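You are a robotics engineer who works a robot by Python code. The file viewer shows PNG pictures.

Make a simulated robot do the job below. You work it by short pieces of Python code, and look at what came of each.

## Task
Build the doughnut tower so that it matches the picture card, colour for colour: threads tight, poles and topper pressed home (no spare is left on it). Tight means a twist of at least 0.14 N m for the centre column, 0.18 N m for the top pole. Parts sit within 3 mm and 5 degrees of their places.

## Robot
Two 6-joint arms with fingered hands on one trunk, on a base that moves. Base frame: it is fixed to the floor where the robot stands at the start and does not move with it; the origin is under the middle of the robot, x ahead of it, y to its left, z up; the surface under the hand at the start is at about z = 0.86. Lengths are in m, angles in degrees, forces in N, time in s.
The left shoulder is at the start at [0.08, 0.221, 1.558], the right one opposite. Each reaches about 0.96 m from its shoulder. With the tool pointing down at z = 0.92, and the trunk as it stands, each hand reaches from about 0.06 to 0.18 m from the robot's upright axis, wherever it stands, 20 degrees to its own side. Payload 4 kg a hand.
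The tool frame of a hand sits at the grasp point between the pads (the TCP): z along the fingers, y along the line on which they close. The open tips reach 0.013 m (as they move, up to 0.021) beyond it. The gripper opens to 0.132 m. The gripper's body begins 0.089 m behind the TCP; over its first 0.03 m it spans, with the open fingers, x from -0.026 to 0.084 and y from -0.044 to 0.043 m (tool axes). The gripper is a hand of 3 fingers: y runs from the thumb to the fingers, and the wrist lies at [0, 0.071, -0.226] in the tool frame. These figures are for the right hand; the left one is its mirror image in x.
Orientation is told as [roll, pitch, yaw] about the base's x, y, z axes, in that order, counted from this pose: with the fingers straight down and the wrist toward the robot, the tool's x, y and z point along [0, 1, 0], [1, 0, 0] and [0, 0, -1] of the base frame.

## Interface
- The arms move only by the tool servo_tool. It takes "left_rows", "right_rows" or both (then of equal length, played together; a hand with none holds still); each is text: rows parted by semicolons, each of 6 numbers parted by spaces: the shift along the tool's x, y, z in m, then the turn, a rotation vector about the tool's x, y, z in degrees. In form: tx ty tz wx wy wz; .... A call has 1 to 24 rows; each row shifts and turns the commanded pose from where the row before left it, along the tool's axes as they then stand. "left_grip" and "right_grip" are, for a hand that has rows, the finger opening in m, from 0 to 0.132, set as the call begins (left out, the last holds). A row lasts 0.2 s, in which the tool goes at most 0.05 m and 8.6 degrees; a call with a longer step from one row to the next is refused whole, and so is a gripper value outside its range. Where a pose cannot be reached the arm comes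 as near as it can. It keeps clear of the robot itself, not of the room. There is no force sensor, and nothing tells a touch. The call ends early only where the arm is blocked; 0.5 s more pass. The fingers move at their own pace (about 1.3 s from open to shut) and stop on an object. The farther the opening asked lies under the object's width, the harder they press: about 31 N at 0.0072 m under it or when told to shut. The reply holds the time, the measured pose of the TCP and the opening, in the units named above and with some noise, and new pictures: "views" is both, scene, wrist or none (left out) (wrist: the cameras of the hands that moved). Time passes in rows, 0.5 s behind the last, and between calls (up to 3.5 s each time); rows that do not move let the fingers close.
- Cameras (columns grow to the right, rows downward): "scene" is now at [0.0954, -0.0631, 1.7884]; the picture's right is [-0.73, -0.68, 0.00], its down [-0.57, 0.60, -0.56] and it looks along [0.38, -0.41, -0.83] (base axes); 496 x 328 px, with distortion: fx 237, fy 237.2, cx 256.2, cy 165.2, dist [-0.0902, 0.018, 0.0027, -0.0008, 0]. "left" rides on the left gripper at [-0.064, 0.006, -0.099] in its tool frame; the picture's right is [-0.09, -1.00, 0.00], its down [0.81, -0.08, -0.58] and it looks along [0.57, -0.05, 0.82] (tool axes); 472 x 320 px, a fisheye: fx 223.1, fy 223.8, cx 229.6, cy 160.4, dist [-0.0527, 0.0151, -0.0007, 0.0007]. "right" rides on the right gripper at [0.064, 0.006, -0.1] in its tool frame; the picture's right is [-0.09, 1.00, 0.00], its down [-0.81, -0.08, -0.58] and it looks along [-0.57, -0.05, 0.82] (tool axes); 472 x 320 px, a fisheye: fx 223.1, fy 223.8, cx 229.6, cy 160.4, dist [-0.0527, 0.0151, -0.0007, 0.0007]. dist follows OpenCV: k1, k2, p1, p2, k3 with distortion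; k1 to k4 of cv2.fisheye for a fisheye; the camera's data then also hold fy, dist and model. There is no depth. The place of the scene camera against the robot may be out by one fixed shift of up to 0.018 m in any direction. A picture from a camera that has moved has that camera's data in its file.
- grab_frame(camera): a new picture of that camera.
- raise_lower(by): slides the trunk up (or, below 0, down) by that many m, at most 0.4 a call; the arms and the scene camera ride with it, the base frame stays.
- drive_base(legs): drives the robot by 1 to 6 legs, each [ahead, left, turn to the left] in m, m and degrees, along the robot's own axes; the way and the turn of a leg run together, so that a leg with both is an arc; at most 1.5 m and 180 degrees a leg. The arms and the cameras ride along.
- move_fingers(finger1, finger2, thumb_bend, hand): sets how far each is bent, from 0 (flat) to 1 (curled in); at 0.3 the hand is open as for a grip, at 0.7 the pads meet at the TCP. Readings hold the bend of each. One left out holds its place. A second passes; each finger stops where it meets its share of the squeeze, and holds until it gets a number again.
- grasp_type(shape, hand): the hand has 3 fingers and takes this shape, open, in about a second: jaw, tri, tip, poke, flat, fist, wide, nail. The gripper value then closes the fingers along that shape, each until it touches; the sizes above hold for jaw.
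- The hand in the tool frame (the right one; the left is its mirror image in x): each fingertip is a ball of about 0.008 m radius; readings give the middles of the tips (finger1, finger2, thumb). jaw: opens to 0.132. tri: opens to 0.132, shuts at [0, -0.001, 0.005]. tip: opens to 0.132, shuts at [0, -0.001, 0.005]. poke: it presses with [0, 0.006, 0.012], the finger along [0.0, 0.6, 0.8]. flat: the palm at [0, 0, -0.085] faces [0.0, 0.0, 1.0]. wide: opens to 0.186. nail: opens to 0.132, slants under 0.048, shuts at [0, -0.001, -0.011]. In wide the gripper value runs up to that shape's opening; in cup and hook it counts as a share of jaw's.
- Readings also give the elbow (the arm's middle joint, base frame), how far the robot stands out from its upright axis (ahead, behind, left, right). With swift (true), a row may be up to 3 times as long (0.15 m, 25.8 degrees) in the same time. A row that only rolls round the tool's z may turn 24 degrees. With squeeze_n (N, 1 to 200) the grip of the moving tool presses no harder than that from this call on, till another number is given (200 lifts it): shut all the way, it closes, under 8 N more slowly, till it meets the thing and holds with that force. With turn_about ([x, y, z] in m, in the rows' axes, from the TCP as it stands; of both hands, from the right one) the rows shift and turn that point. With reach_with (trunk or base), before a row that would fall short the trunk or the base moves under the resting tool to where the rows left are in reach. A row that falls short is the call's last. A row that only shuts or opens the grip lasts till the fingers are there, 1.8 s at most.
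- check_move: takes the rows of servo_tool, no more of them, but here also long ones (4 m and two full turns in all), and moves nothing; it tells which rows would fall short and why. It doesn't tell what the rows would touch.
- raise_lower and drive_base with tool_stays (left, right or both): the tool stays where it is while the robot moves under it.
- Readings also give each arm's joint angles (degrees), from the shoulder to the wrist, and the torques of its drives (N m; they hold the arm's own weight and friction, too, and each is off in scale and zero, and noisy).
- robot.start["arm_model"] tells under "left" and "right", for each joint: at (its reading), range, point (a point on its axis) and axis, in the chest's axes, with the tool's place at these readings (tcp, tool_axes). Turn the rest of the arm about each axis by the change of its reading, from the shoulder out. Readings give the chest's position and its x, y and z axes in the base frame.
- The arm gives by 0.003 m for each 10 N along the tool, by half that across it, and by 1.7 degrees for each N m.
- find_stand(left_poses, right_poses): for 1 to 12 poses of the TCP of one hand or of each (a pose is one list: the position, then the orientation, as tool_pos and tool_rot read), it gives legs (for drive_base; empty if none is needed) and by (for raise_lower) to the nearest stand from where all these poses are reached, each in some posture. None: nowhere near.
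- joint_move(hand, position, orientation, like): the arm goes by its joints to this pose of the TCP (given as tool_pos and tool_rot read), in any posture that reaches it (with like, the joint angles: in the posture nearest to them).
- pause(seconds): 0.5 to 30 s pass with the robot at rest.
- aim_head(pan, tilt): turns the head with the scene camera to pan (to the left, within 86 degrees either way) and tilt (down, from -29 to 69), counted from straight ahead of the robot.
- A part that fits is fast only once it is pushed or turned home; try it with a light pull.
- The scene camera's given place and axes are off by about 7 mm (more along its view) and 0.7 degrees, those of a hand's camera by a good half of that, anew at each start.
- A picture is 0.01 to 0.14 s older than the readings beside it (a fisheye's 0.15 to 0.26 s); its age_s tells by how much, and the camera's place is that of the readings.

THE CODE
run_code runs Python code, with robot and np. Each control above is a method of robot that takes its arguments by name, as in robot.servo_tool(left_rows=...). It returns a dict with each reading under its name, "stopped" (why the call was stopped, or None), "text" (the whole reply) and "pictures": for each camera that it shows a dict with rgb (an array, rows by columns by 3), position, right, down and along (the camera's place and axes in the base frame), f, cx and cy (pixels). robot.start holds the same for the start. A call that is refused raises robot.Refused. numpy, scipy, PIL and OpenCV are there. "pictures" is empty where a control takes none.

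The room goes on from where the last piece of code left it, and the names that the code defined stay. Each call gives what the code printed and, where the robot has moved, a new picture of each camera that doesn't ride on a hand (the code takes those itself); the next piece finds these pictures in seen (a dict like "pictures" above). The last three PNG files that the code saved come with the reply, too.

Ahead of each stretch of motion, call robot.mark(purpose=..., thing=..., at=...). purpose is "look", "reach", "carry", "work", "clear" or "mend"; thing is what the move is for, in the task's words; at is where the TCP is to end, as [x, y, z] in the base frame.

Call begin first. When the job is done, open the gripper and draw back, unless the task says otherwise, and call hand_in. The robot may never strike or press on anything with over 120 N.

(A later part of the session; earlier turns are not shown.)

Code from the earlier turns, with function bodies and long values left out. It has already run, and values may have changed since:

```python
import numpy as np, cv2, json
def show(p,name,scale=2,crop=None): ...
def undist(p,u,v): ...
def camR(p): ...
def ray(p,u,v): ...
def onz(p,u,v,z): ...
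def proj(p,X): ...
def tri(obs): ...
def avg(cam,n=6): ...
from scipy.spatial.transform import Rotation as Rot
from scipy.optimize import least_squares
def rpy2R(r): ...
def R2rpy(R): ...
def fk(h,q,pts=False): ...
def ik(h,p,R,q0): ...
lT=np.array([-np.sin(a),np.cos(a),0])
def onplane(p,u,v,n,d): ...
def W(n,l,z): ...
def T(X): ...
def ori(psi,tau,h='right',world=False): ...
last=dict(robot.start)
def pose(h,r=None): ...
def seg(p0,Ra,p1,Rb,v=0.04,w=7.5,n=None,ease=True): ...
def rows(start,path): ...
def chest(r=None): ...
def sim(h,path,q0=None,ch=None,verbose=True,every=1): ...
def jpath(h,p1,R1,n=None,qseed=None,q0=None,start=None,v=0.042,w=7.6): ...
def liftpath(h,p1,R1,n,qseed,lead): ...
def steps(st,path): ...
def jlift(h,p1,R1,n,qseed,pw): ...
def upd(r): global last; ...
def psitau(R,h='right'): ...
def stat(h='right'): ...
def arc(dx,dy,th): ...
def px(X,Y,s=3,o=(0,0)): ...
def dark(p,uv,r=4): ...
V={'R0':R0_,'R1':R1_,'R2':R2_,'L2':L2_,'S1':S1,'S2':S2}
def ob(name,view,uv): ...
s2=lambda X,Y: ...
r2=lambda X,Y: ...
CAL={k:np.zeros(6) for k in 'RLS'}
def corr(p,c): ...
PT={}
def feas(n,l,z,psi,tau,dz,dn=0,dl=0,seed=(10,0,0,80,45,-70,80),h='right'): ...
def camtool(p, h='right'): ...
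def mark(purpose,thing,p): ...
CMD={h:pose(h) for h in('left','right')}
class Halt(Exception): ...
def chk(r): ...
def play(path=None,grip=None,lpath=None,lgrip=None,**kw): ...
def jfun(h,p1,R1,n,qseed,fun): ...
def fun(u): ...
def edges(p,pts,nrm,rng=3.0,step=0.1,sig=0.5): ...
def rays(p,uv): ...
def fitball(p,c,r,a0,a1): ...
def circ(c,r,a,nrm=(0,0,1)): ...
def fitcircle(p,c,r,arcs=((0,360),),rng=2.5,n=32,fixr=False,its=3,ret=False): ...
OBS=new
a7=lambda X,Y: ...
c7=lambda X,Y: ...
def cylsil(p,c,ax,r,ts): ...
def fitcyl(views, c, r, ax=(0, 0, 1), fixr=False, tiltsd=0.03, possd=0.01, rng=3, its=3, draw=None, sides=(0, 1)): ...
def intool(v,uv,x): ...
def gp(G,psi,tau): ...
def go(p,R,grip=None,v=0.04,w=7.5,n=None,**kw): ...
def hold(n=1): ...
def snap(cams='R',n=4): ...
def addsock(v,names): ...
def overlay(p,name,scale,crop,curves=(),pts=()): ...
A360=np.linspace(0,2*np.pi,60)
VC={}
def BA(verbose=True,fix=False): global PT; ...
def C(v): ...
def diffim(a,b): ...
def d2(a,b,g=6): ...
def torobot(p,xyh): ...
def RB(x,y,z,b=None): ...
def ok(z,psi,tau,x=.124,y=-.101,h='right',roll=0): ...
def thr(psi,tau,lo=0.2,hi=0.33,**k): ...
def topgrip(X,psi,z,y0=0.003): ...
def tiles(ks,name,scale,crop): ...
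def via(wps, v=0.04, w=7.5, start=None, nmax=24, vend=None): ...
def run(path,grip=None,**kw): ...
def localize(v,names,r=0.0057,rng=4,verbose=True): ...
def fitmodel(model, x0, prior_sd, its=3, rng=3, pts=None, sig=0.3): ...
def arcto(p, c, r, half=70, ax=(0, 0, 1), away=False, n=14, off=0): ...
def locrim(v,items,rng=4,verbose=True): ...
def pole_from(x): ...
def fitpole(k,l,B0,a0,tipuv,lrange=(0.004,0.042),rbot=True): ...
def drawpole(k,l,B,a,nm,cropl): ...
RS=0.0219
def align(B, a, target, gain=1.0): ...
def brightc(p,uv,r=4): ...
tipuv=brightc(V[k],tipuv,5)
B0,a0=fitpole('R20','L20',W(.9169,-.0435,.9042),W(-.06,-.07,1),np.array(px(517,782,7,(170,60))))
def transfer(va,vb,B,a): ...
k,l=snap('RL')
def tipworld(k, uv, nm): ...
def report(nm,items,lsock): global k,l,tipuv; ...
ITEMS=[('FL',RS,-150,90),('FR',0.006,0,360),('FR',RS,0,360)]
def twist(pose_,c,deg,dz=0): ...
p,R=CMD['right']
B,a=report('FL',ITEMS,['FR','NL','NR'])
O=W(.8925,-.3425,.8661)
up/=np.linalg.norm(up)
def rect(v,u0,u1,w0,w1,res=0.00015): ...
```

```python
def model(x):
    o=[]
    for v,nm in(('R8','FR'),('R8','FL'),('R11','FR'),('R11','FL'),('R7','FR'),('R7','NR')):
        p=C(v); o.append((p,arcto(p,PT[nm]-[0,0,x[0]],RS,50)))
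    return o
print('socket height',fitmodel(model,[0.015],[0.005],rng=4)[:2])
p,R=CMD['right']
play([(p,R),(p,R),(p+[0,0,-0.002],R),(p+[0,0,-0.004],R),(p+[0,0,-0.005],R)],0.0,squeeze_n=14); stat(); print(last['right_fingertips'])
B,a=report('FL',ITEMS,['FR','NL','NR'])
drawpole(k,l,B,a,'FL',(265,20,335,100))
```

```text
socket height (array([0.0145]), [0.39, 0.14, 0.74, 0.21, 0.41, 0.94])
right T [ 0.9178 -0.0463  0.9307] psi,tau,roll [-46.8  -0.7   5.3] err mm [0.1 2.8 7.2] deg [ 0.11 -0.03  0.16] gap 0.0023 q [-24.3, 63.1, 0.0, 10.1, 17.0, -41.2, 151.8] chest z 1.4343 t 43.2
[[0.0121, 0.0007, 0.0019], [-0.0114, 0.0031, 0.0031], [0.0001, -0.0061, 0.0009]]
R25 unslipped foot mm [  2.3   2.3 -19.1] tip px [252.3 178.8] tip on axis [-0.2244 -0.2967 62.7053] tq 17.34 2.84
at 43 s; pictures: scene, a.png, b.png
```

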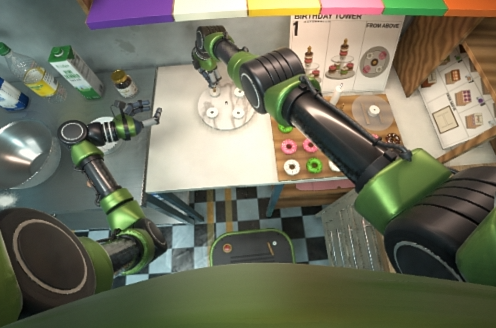

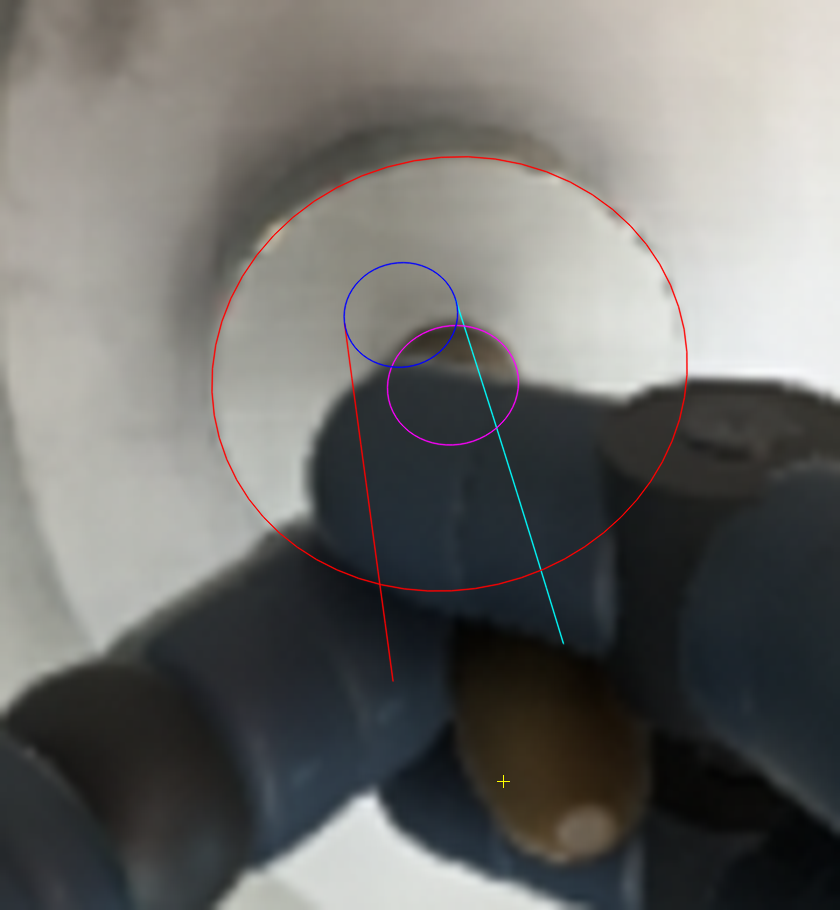

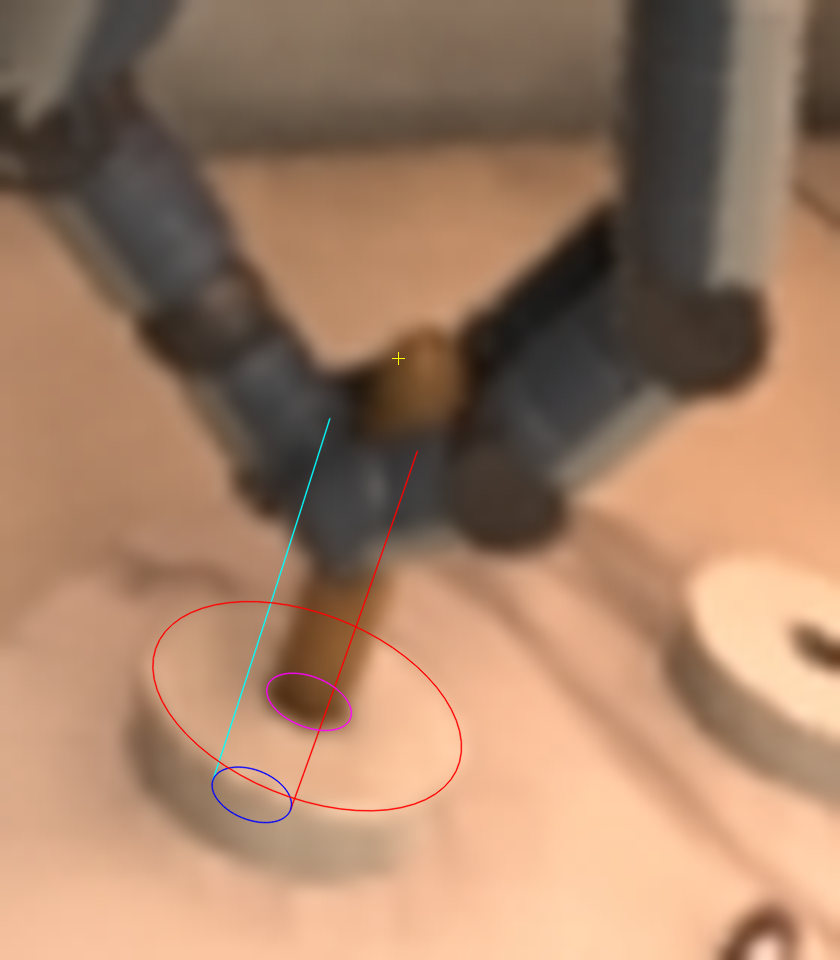

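```python
p,R=CMD['right']; s_=0.002*(-R[:,1]); s_[2]=0
play([(p+s_/2,R),(p+s_,R),(p+s_+[0,0,-0.003],R),(p+s_+[0,0,-0.006],R),(p+s_+[0,0,-0.007],R)],0.0,squeeze_n=22); stat(); print(last['right_fingertips'])
B,a=report('FL',ITEMS,['FR','NL','NR'])
drawpole(k,l,B,a,'FL',(265,20,335,100))
```

```text
!! right hand out of reach, approached as far as the arm can row 4 (row 4: the arm is stretched; short by 0.004 m and 0.0 degrees)
right T [ 0.9176 -0.0461  0.9297] psi,tau,roll [-46.7  -0.7   5.1] err mm [0. 0. 0.] deg [0. 0. 0.] gap 0.0012 q [-24.3, 62.4, 0.0, 11.3, 16.9, -41.4, 152.0] chest z 1.4344 t 44.3
Traceback (most recent call last):
  File "code51", line 3, in <module>
    play([(p+s_/2,R),(p+s_,R),(p+s_+[0,0,-0.003],R),(p+s_+[0,0,-0.006],R),(p+s_+[0,0,-0.007],R)],0.0,squeeze_n=22); stat(); print(last['right_fingertips'])
    ~~~~^^^^^^^^^^^^^^^^^^^^^^^^^^^^^^^^^^^^^^^^^^^^^^^^^^^^^^^^^^^^^^^^^^^^^^^^^^^^^^^^^^^^^^^^^^^^^^^^^^^^^^^^^^
  File "code19", line 18, in play
    stat(); raise Halt(r['stopped'] or bad)
            ^^^^^^^^^^^^^^^^^^^^^^^^^^^^^^^
Halt: ['right hand out of reach, approached as far as the arm can']
at 44 s; pictures: scene
```

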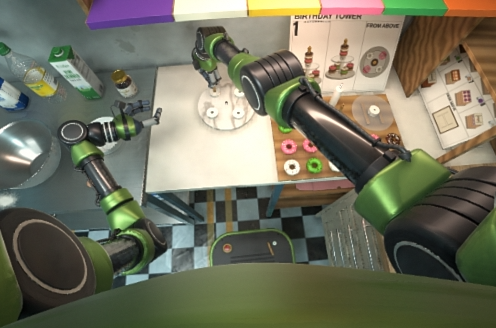

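```python
print(last['text'])
B,a=report('FL',ITEMS,['FR','NL','NR'])
drawpole(k,l,B,a,'FL',(265,20,335,100))
```

```text
t: 44.3
left_tool_pos: [0.7784, -0.0567, 1.0092]
left_tool_rot: [-64.2, -0.1, 45.6]
left_finger_gap: 0.0302
left_shape: jaw
left_bend: [0.61, 0.61, 0.61]
left_fingertips: [[-0.0122, 0.0228, 0.004], [0.0127, 0.0231, 0.0053], [0.0004, -0.0243, 0.0037]]
left_joint angles: [31.8, 5.7, 0.0, 97.9, 73.5, -108.3, 25.4]
left_joint torques: [-1.1, 8.73, 1.18, 7.73, 0.93, 0.1, 0.04]
left_elbow: [0.3583, 0.0334, 1.0615]
right_tool_pos: [0.8768, -0.2744, 0.9297]
right_tool_rot: [-0.7, -5.1, -151.2]
right_finger_gap: 0.0012
right_shape: jaw
right_bend: [0.74, 0.74, 0.78]
right_fingertips: [[0.0128, -0.0008, 0.0023], [-0.0118, -0.0003, 0.0028], [0.0002, -0.0049, -0.0001]]
right_joint angles: [-24.3, 62.4, 0.0, 11.3, 16.9, -41.4, 152.0]
right_joint torques: [0.27, 14.33, -0.66, 1.46, -0.28, -1.46, 0.2]
right_elbow: [0.5192, -0.3574, 1.2923]
right hand out of reach, approached as far as the arm can: row 4 (row 4: the arm is stretched; short by 0.004 m and 0.0 degrees)
right joints allow a turn about the tool's z of: [10.0, 0.0]
trunk travel left (down, up): [-0.689, 0.151]
robot x, y, heading: [0.1494, -0.1838, -14.4]
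stands out: [0.798, 0.29, 0.5, 0.313]
chest position: [0.1558, -0.1808, 1.4344]
chest axes: [[0.9687, -0.2482, -0.0025], [0.2482, 0.9687, -0.0016], [0.0028, 0.001, 1.0]]
head pan, tilt: [-5.0, 68.8]
R26 unslipped foot mm [  2.8   2.8 -20.6] tip px [255.2 181.2] tip on axis [-0.5383 -0.727  63.2408] tq 14.33 1.46
at 44 s; pictures: a.png, b.png
```

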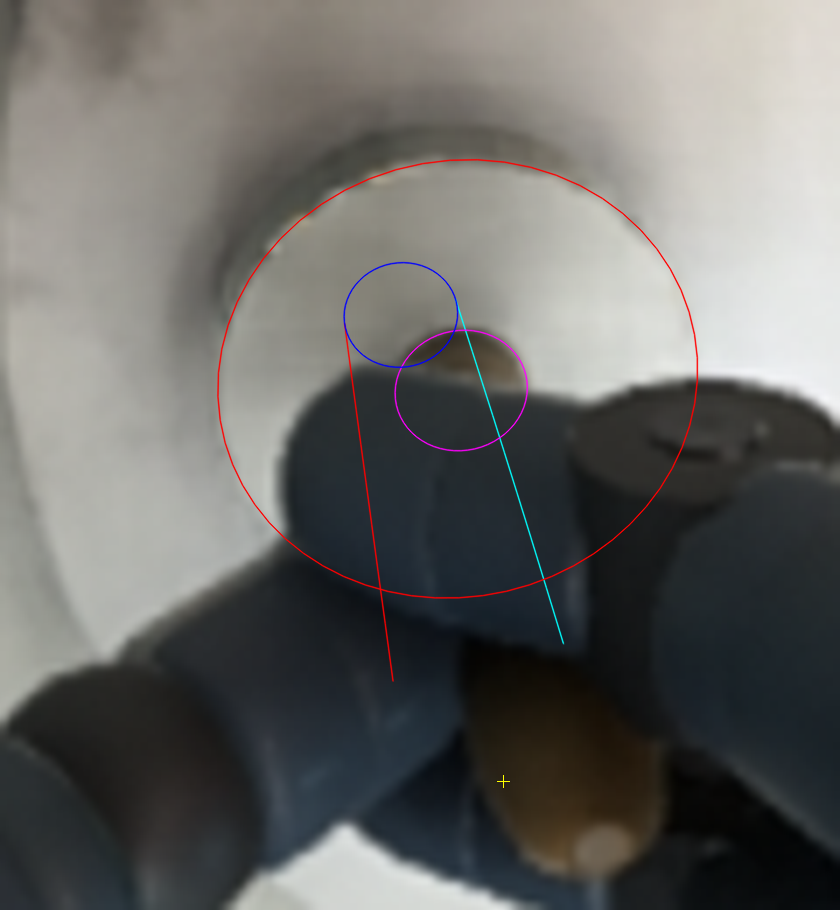

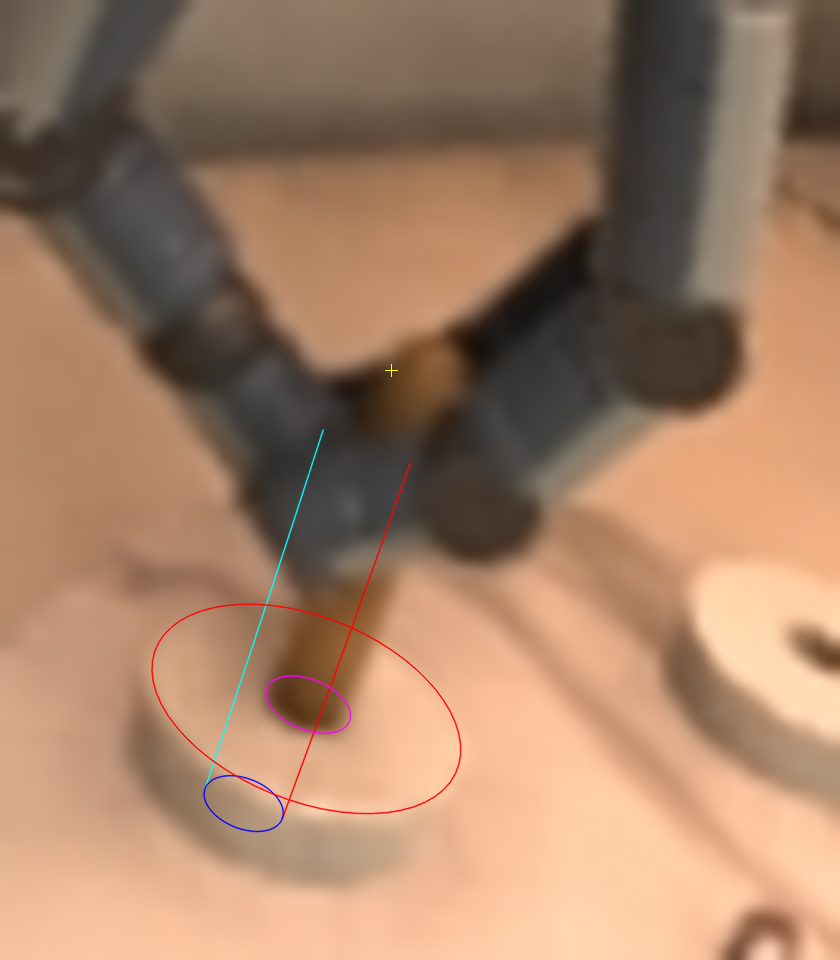

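```python
def ticks(v,S,hs,name,scale,crop,r=0.0026):
    overlay(C(v),name,scale,crop,[circ(S+[0,0,h],r,A360) for h in hs])
ticks(l,PT['FL'],[0.056,0.063],'a.png',24,(285,35,320,65))
ticks('L23',PT['FL'],[0.056,0.063],'b.png',24,(285,35,320,65))
CEN=np.mean([PT[n_] for n_ in('FL','FR','NL','NR')],0); CEN[2]=0.8746
for v,arcs in(('R1',((120,240),)),('L7',((60,240),)),('R7',((70,140),))): print(v,fitcircle(C(v),CEN,0.11,arcs=arcs,n=60,rng=3)[1:])
for v in('R6','R7','R2'): 
    c,r_,sd=fitcircle(C(v),np.r_[PT['g0'][:2],0.881],0.0265,rng=3); print(v,T(c),r_,sd)
print(fitcircle(C('S11'),np.r_[PT['hub'][:2],0.886],0.08,rng=3,n=60))
```

```text
R1 (np.float64(0.11143108075055067), np.float64(0.22288100940506728))
L7 (np.float64(0.1130039624978355), np.float64(0.5239607782199825))
R7 (np.float64(0.1337073223265355), np.float64(0.5791704038276343))
R6 [ 0.7319 -0.3102  0.881 ] 0.02866304947362013 0.552365502093836
R7 [ 0.7319 -0.3102  0.881 ] 0.028788799013969905 0.9555300757323476
R2 [ 0.7335 -0.3091  0.881 ] 0.027756563505268016 0.752749582793692
(array([ 0.5764, -0.8351,  0.886 ]), np.float64(0.08552261693191923), np.float64(0.6319265863599383))
at 44 s; pictures: a.png, b.png
```

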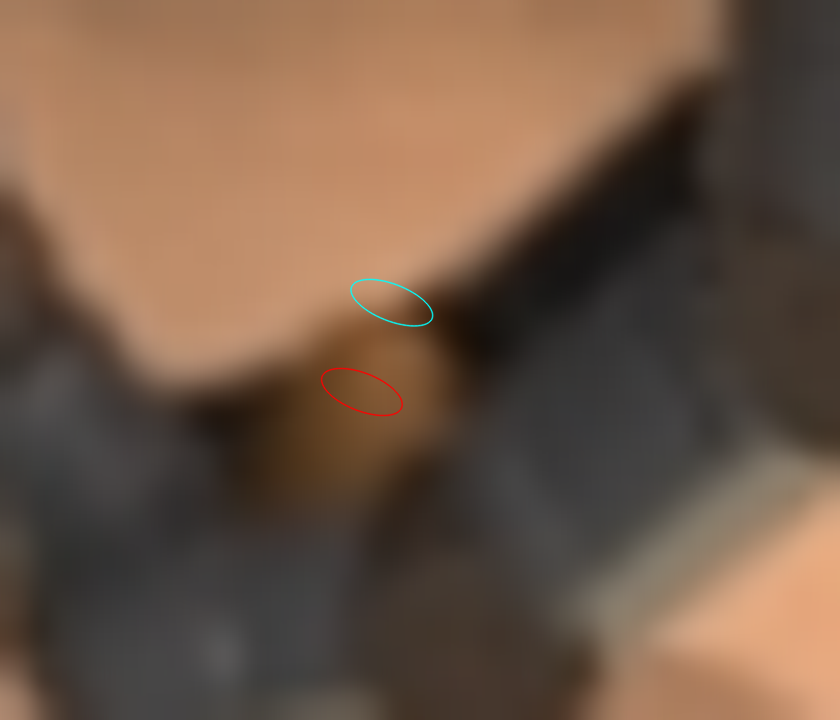

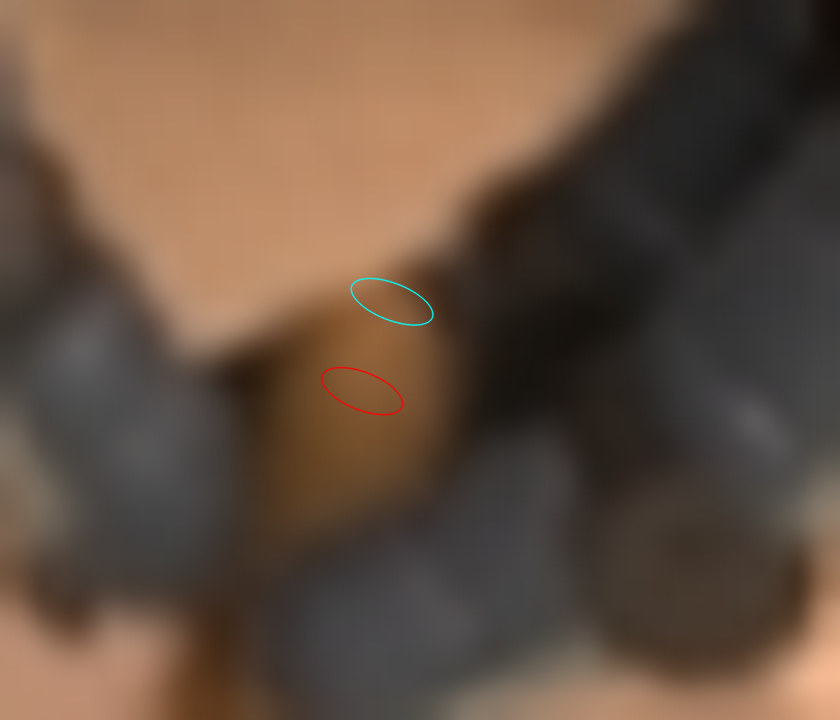

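```python
p,R=CMD['right']
mark('work','second pole',p+[0,0,0.012])
play([(p+[0,0,z],R) for z in(0.004,0.008,0.011,0.013)],0.0,squeeze_n=8); stat(); print(last['right_fingertips'],last['right_joint torques'])
B,a=report('FL',ITEMS,['FR','NL','NR'])
ticks(l,PT['FL'],[0.056,0.063],'b.png',24,(285,35,320,65)); show(V[k],'a.png',7,(170,60,290,190))
```

```text
right T [ 0.914  -0.0504  0.9357] psi,tau,roll [-46.9  -0.7   5.6] err mm [-3.5 -4.3 -7. ] deg [-0.34  0.36 -0.2 ] gap 0.0 q [-24.2, 55.2, 0.0, 27.2, 14.5, -50.3, 155.3] chest z 1.4352 t 45.8
[[0.0122, 0.0009, 0.0033], [-0.012, 0.0015, 0.0033], [-0.0006, -0.0052, 0.0023]] [-0.27, 23.55, -0.77, 6.24, 0.18, 0.18, 0.12]
R27 unslipped foot mm [ -0.6  -2.5 -13.7] tip px [257.7 179.4] tip on axis [-4.6741 -6.832  69.1395] tq 23.55 6.24
at 46 s; pictures: scene, b.png, a.png
```

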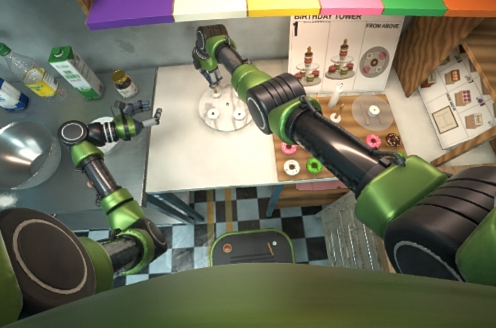

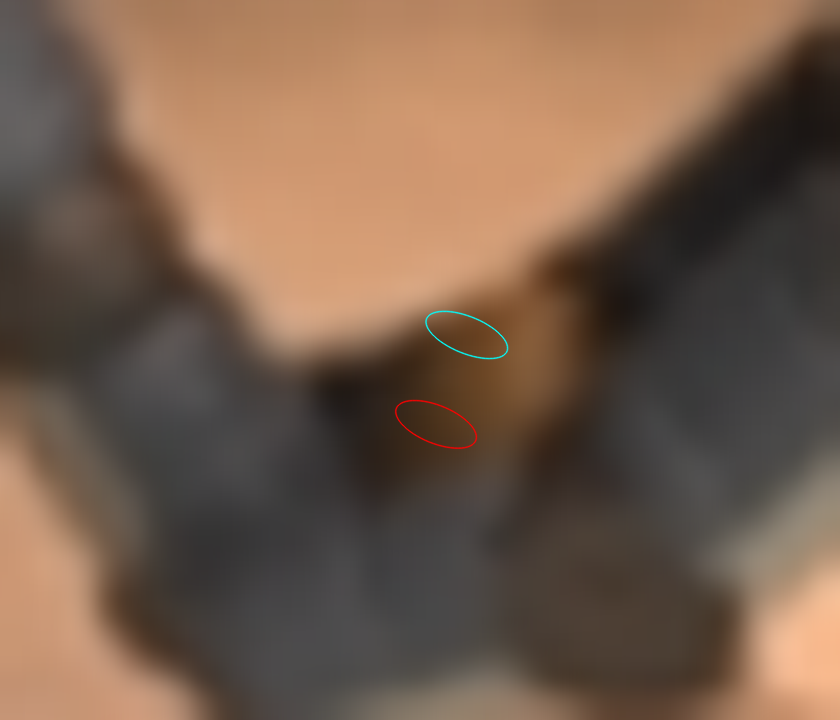

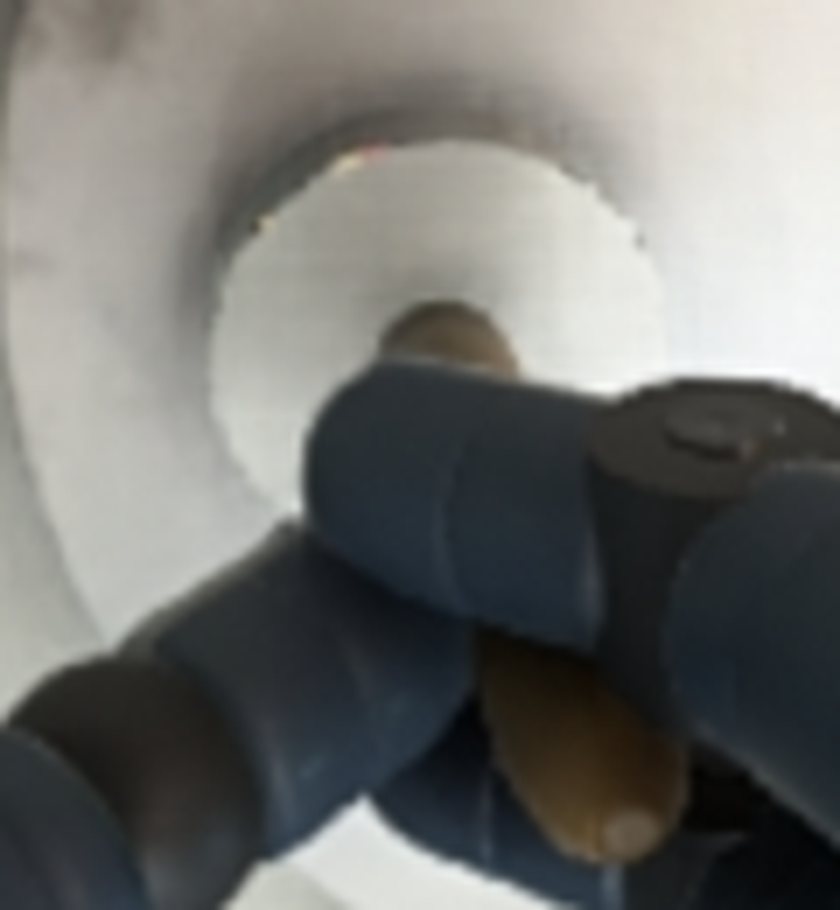

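```python
def regview(v,ref,mask):
    # pixel shift of a static patch between two pictures
    A=np.asarray(V[ref]['rgb'],np.float32).mean(2);B=np.asarray(V[v]['rgb'],np.float32).mean(2)
    x0,y0,x1,y1=mask; m=np.zeros(A.shape,np.uint8); m[y0:y1,x0:x1]=255
    w=np.eye(2,3,dtype=np.float32); _,w=cv2.findTransformECC(A[y0:y1,x0:x1],B[y0:y1,x0:x1],w,cv2.MOTION_TRANSLATION); return w[:,2].round(2)
for v in('L20','L23','L24','L25','L26','L27'):
    print(v,'jar',regview(v,'L13',(20,80,95,170)),'corner',regview(v,'L13',(100,55,140,100)),'tray',regview(v,'L13',(400,100,440,145)),'NL',regview(v,'L13',(300,108,345,148)),'NR',regview(v,'L13',(348,100,380,135)),(VC[v]*1000).round(1) if v in VC else '')
show(V[l],'a.png',6,(240,0,400,180))
```

```text
L20 jar [ 0.24 -0.37] corner [ 0.36 -0.18] tray [0.21 0.02] NL [ 0.48 -0.34] NR [ 0.33 -0.27] [ 0.2  0.   0.1 -0.3  0.   1. ]
L23 jar [ 0.29 -0.29] corner [ 0.34 -0.09] tray [ 0.07 -0.09] NL [ 0.3  -0.28] NR [ 0.21 -0.21] [ 0.3 -0.   0.2 -0.4  0.   0.6]
L24 jar [ 0.39 -0.02] corner [0.36 0.11] tray [ 0.02 -0.03] NL [ 0.21 -0.08] NR [ 0.09 -0.1 ] [ 0.3 -0.4  0.2 -0.1  0.2  0.8]
L25 jar [ 0.38 -0.7 ] corner [ 0.42 -0.32] tray [ 0.07 -0.21] NL [ 0.37 -0.59] NR [ 0.15 -0.43] [ 0.3  0.1  0.1 -0.5  0.2  0.8]
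L26 jar [ 0.49 -0.28] corner [0.49 0.05] tray [ 0.01 -0.08] NL [ 0.28 -0.27] NR [ 0.11 -0.19] [ 0.4 -0.2  0.1 -0.3  0.2  0.5]
L27 jar [ 0.19 -0.27] corner [0.24 0.01] tray [-0.2  -0.04] NL [3.63 1.42] NR [2.7  1.29] [-2.5 -1.7  1.   1.7 -3.5 -1. ]
at 46 s; pictures: a.png
```

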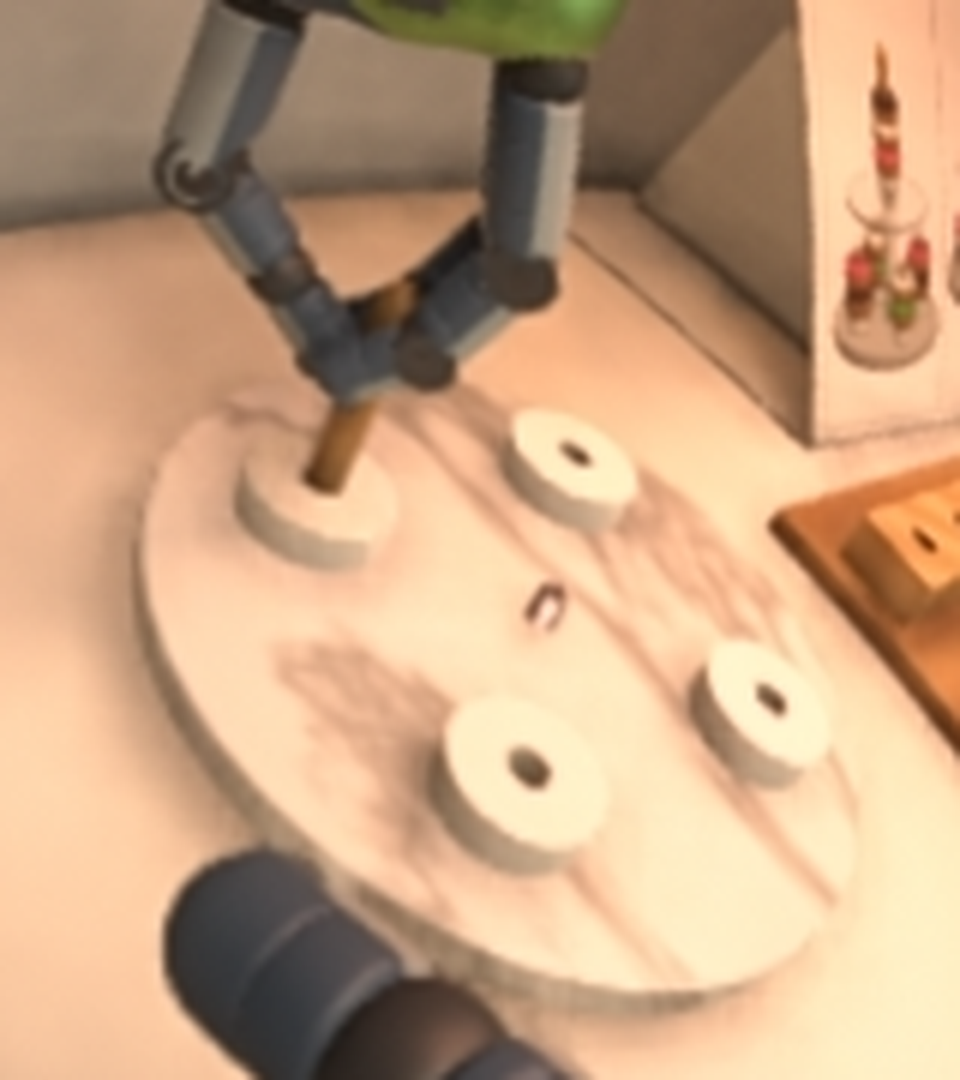

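```python
SK=['FL','FR','NL','NR']
S_ref={n_:PT[n_].copy() for n_ in SK}; C_ref=np.mean([S_ref[n_] for n_ in SK],0)
OBS=[(o[0]+'_0',)+o[1:] if o[0] in SK+['stud'] else o for o in OBS]
for n_ in SK+['stud']: PT[n_+'_0']=PT[n_].copy()
BP=np.zeros(3)
def sockets(bp):
    Q=Rot.from_euler('z',bp[2]).as_matrix(); d={n_:C_ref+Q@(S_ref[n_]-C_ref)+[bp[0],bp[1],0] for n_ in SK}
    d['CEN']=C_ref+[bp[0],bp[1],0]; return d
def fitbase(views,rng=4,sd=(0.004,0.004,0.03),verbose=True):
    # views: {view:[(name,r,a0,a1),...]}
    global BP
    def model(x):
        S=sockets(x); return [(C(v),circ(S[nm],r,np.radians(np.linspace(a0,a1,18)))) for v,it in views.items() for nm,r,a0,a1 in it]
    BP,res,E=fitmodel(model,BP,sd,rng=rng,its=4); PT.update(sockets(BP))
    if verbose: print('base shift mm',(T(np.r_[BP[:2],0])*1000).round(1),'turn',round(np.degrees(BP[2]),2),res)
VC[l]=VC['L26'].copy()
BP=np.r_[W(-.004,-.002,0)[:2],0]
HL=lambda names:[(n_,0.0052,0,340) for n_ in names]
fitbase({l:HL(['FR','NL','NR'])})
locrim(k,ITEMS)
overlay(C(l),'a.png',16,(270,30,330,100),[circ(PT['FL']+[0,0,h],0.0026,A360) for h in(0.056,0.063)]+[circ(PT['FL'],RS,A360),circ(PT['FL'],.006,A360)])
print('tip on axis',T(tipworld(k,tipuv,'FL')-PT['FL'])*1000)
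for z in(0.058,0.061,0.064,0.067):
    X=onz(C(k),*tipuv,PT['FL'][2]+z); print(z,T(X-PT['FL'])*1000,(proj(C(l),X)[0]+0.5-[270,30])*16)
```

```text
base shift mm [-4.3 -3.   0. ] turn 0.06 [0.11, 0.22, 0.15]
R27 view corr mm [-1.5  2.5  1. ] [-0.06 -0.01 -0.11] [0.55, 0.23, 0.8]
tip on axis [-1.3121 -1.8946 69.4189]
0.058 [-9.9298  4.0736 58.    ] [579.6698 414.042 ]
0.061 [-7.6657  2.5056 61.    ] [584.9321 372.2765]
0.064 [-5.4017  0.9376 64.    ] [590.0554 330.7761]
0.067 [-3.1376 -0.6303 67.    ] [595.04   289.5508]
at 46 s; pictures: a.png
```

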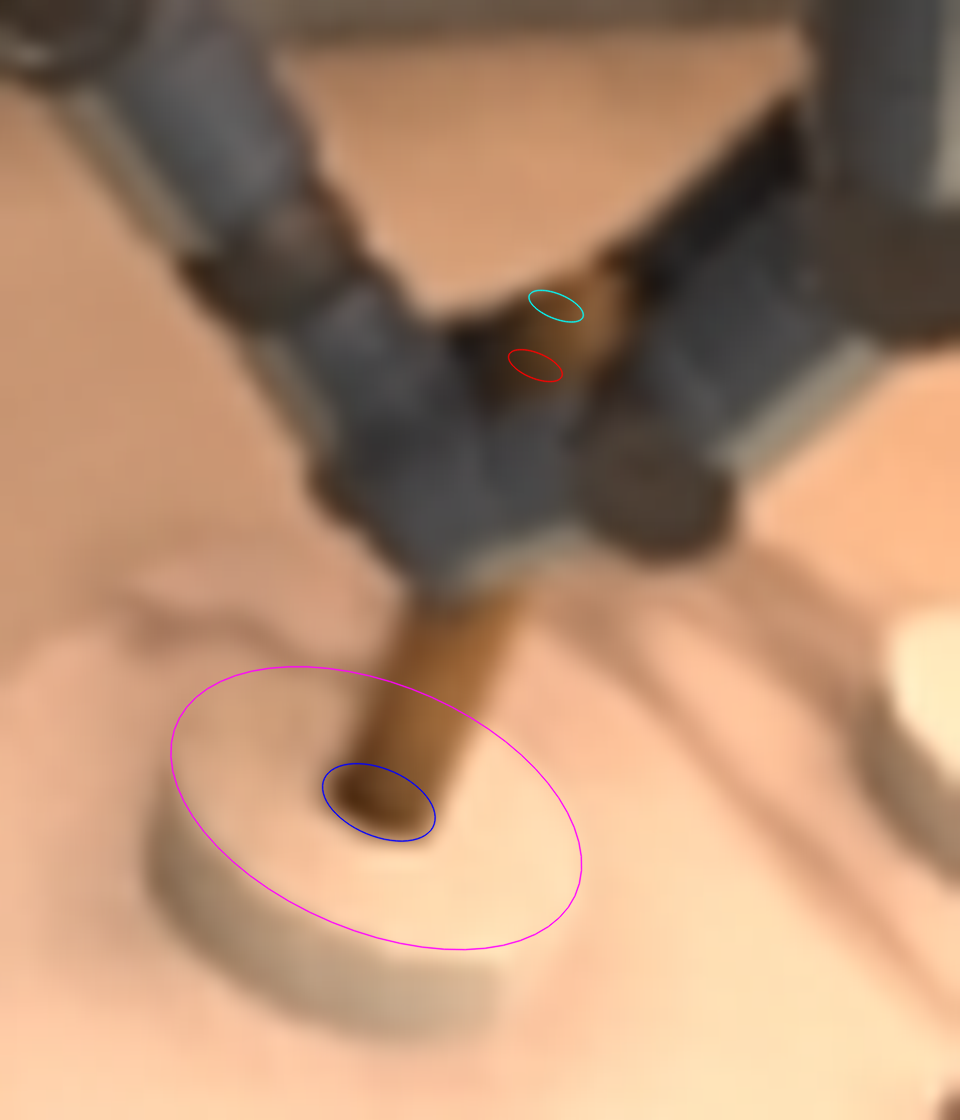

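```python
CMD['right']=pose('right'); p,R=CMD['right']
mark('work','second pole',PT['FL']+[0,0,0.07])
go(p+W(0.001,0.001,-0.005),R,n=2)
play(hold(),0.05); stat(); print(last['right_fingertips'])
k,l=snap('RL'); VC[l]=VC['L26'].copy()
fitbase({l:HL(['FR','NL','NR'])}); locrim(k,ITEMS)
overlay(C(k),'a.png',6,(150,50,330,200),[circ(PT['FL']+[0,0,h],0.0026,A360) for h in(0.056,0.063)]+[circ(PT['FL'],RS,A360),circ(PT['FL'],.006,A360)])
overlay(C(l),'b.png',12,(265,25,335,100),[circ(PT['FL']+[0,0,h],0.0026,A360) for h in(0.056,0.063)]+[circ(PT['FL'],RS,A360),circ(PT['FL'],.006,A360)])
```

```text
right T [ 0.9143 -0.049   0.9314] psi,tau,roll [-46.9  -0.7   5.6] err mm [-0.7  0.4  0.7] deg [ 0. -0.  0.] gap 0.0511 q [-24.3, 57.0, 0.0, 22.7, 15.0, -47.7, 154.5] chest z 1.4351 t 48.1
[[0.0118, 0.0341, 0.0055], [-0.0121, 0.0341, 0.0056], [-0.0001, -0.034, 0.0041]]
base shift mm [-5.1 -5.   0. ] turn 0.02 [0.15, 0.28, 0.18]
R28 view corr mm [-1.2 -1.3  0.7] [-0.06  0.02 -0.11] [0.55, 0.2, 0.79]
at 48 s; pictures: scene, a.png, b.png
```

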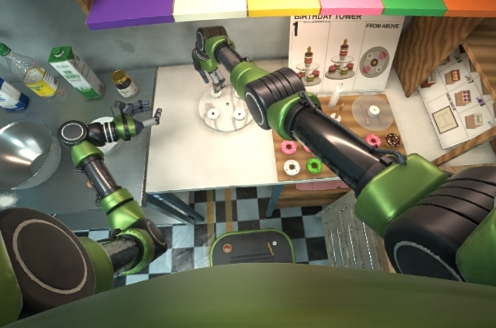

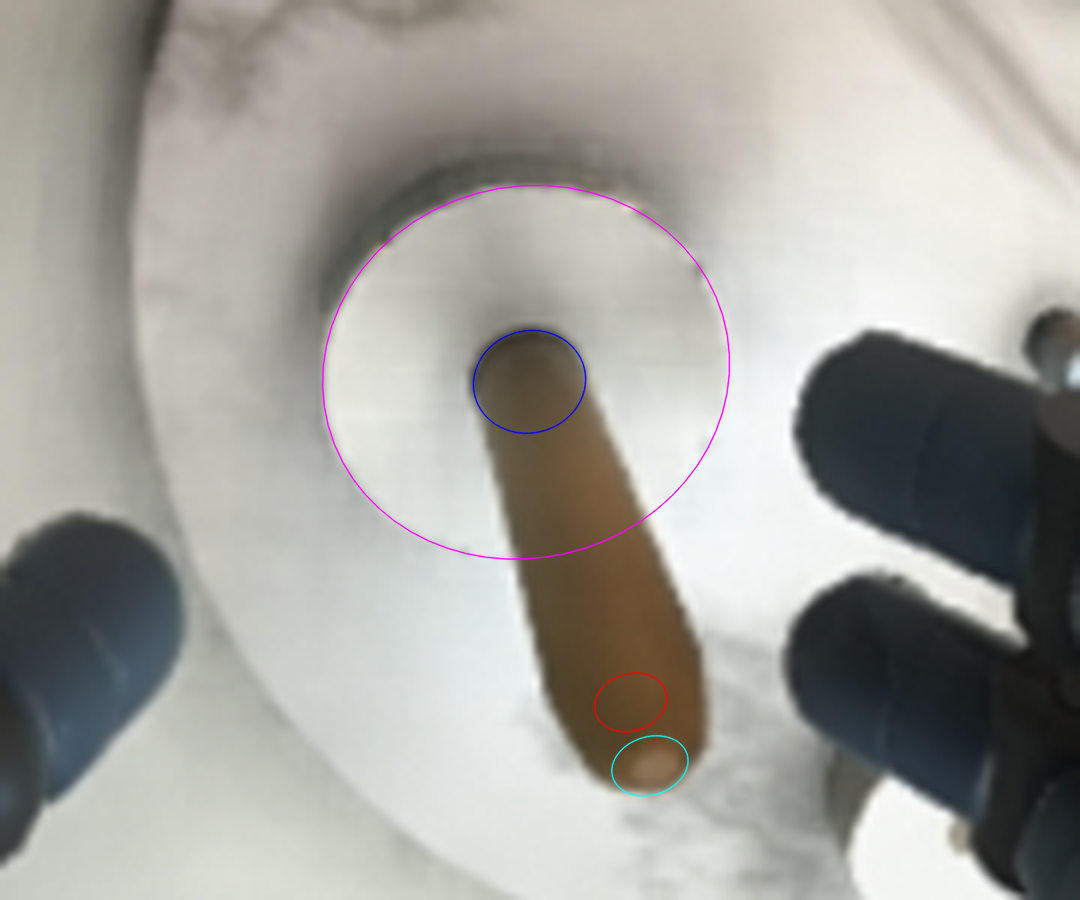

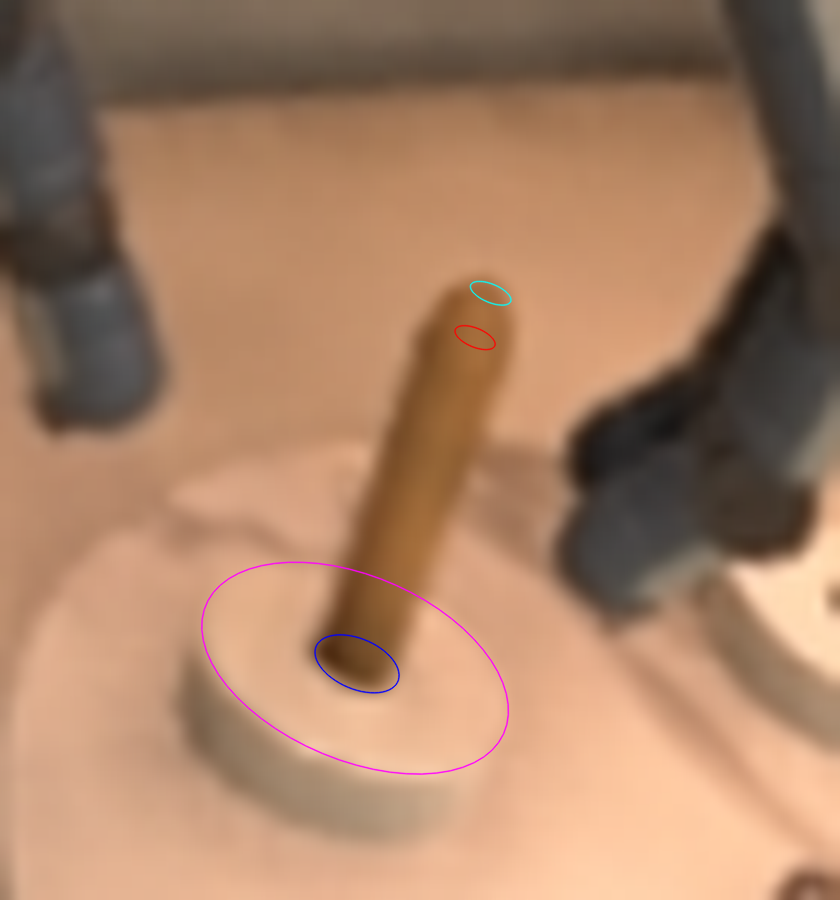

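```python
TH=np.array([0,-0.034,0.0041])
def thumbpose(X,psi,tau):
    R=ori(psi,tau); return np.array(X)-R@TH,R
p,R=CMD['right']
pt,Rt=thumbpose(PT['FL']+[0,0,0.0635+0.009+0.005],-30,15)
path=via([(p+[0,0,0.036]+0.006*R[:,1],ori(-42,4)),(pt,Rt)],v=0.02)
for a_,b_ in path: print(T(a_+b_@TH-PT['FL']))
run(path); stat(); print(last['right_joint torques'])
k,l=snap('RL'); VC[l]=VC['L26'].copy()
def thumbcirc(v):
    X=pose('right')[0]+pose('right')[1]@TH; d=X-C(v)['position']; return circ(X,0.009,A360,d)
overlay(C(k),'a.png',6,(90,70,270,220),[circ(PT['FL']+[0,0,h],0.0026,A360) for h in(0.056,0.063)]+[circ(PT['FL'],RS,A360),thumbcirc(k)])
overlay(C(l),'b.png',12,(265,15,335,100),[circ(PT['FL']+[0,0,h],0.0026,A360) for h in(0.056,0.063)]+[circ(PT['FL'],RS,A360),thumbcirc(l)])
```

```text
[0.0309 0.029  0.045 ]
[0.0286 0.0283 0.0647]
[0.0252 0.0268 0.0745]
[0.0164 0.0182 0.0766]
[0.0054 0.0061 0.0774]
[0.     0.     0.0775]
right T [ 0.8905 -0.0837  0.9713] psi,tau,roll [-30.3  15.2  -0. ] err mm [0.8 1.  0.7] deg [-0.1  -0.17 -0.3 ] gap 0.0507 q [-24.7, 33.8, 0.0, 70.0, 13.0, -63.3, 138.1] chest z 1.4351 t 50.9
[-0.1, 19.92, -0.65, 6.4, 0.27, 0.58, 0.04]
at 51 s; pictures: scene, a.png, b.png
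```

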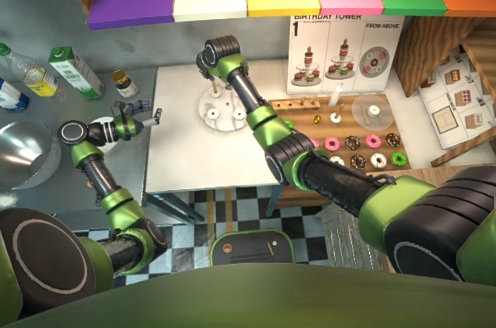

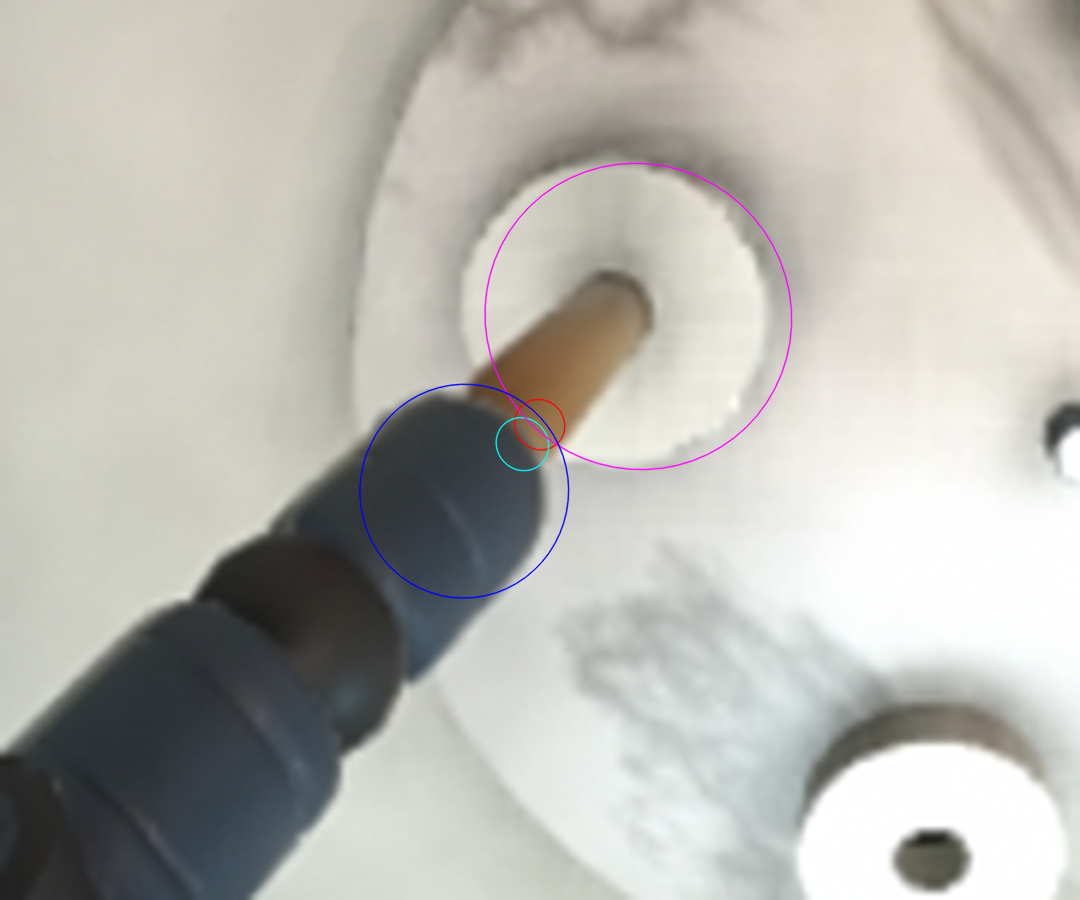

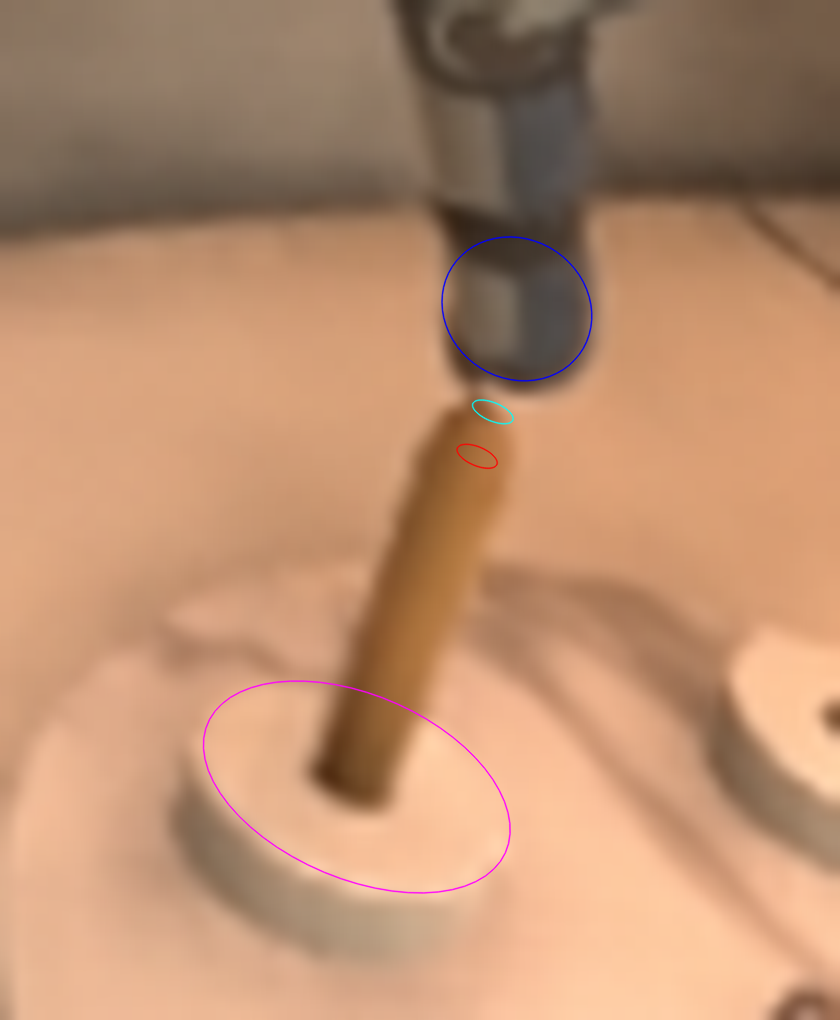

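```python
def meanpose(cs):
    q=dict(cs[0]); q['position']=np.mean([c['position'] for c in cs],0)
    R=Rot.from_matrix([camR(c) for c in cs]).mean().as_matrix(); q['right'],q['down'],q['along']=R.T; return q
LREF=meanpose([C('L11'),C('L13')]); LREF['rgb']=V['L13']['rgb']
FIX={}
LPATCH=[(20,80,95,170),(100,55,140,100),(0,125,30,195),(105,120,135,150)]
def fixleft(v,patches=None):
    # left camera stands still: take the fixed pose, and a small shift of it from the static background
    V['_']=LREF; src=[];dst=[]
    for m in (patches or LPATCH[:2]):
        s=regview(v,'_',m); src.append(np.array([(m[0]+m[2])/2,(m[1]+m[3])/2])); dst.append(src[-1]+s)
    X=np.array([onz(LREF,*u,0.88) for u in src])
    x=least_squares(lambda x:np.r_[((proj(corr(LREF,x),X)-np.array(dst))/0.1).ravel(),x/np.array([.001]*3+[.0005]*3)],np.zeros(6),x_scale=1e-3).x
    FIX[v]=corr(LREF,x); FIX[v]['rgb']=V[v]['rgb']
def C(v): return FIX[v] if v in FIX else corr(V[v],CAL[v[0]]+VC.get(v,0))
def toolof(v):
    # tool pose that the (corrected) right camera view implies
    pt,Rt=camtool(V[v]); a=corr(V[v],CAL['R']); b=C(v); Q=camR(b)@camR(a).T
    return b['position']+Q@(pt-a['position']),Q@Rt
for v in('L26','L27','L28',l):
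    fixleft(v); BP=np.r_[W(-.004,-.002,0)[:2],0]*(v!='L26'); fitbase({v:HL(['FR','NL','NR'])})
locrim(k,[('FL',RS,-140,40),('NL',0.006,0,360),('NL',RS,60,200)])
pt,Rt=toolof(k); X=pt+Rt@TH; print('thumb - socket',T(X-PT['FL'])*1000,'tool vs cmd',T(pt-CMD['right'][0])*1000)
d=X-C(k)['position']
overlay(C(k),'a.png',6,(90,70,270,220),[circ(PT['FL']+[0,0,h],0.0026,A360) for h in(0.056,0.063)]+[circ(PT['FL'],RS,A360),circ(X,0.009,A360,d)])
overlay(C(l),'b.png',12,(265,15,335,100),[circ(PT['FL']+[0,0,h],0.0026,A360) for h in(0.056,0.063)]+[circ(PT['FL'],RS,A360),circ(X,0.009,A360,X-C(l)['position'])])
```

```text
base shift mm [-0.1 -1.   0. ] turn -0.07 [0.18, 0.24, 0.09]
base shift mm [-4.8 -4.   0. ] turn -0.04 [0.1, 0.21, 0.11]
base shift mm [-5.4 -4.9  0. ] turn -0.07 [0.13, 0.23, 0.13]
base shift mm [-5.3 -4.6  0. ] turn -0.13 [0.19, 0.22, 0.19]
R29 view corr mm [-2.  -2.6  0.8] [-0.02  0.11 -0.38] [0.21, 0.12, 0.15]
thumb - socket [-0.6298 -0.1404 77.8096] tool vs cmd [-0.8129  0.1796  0.3158]
at 51 s; pictures: a.png, b.png
```

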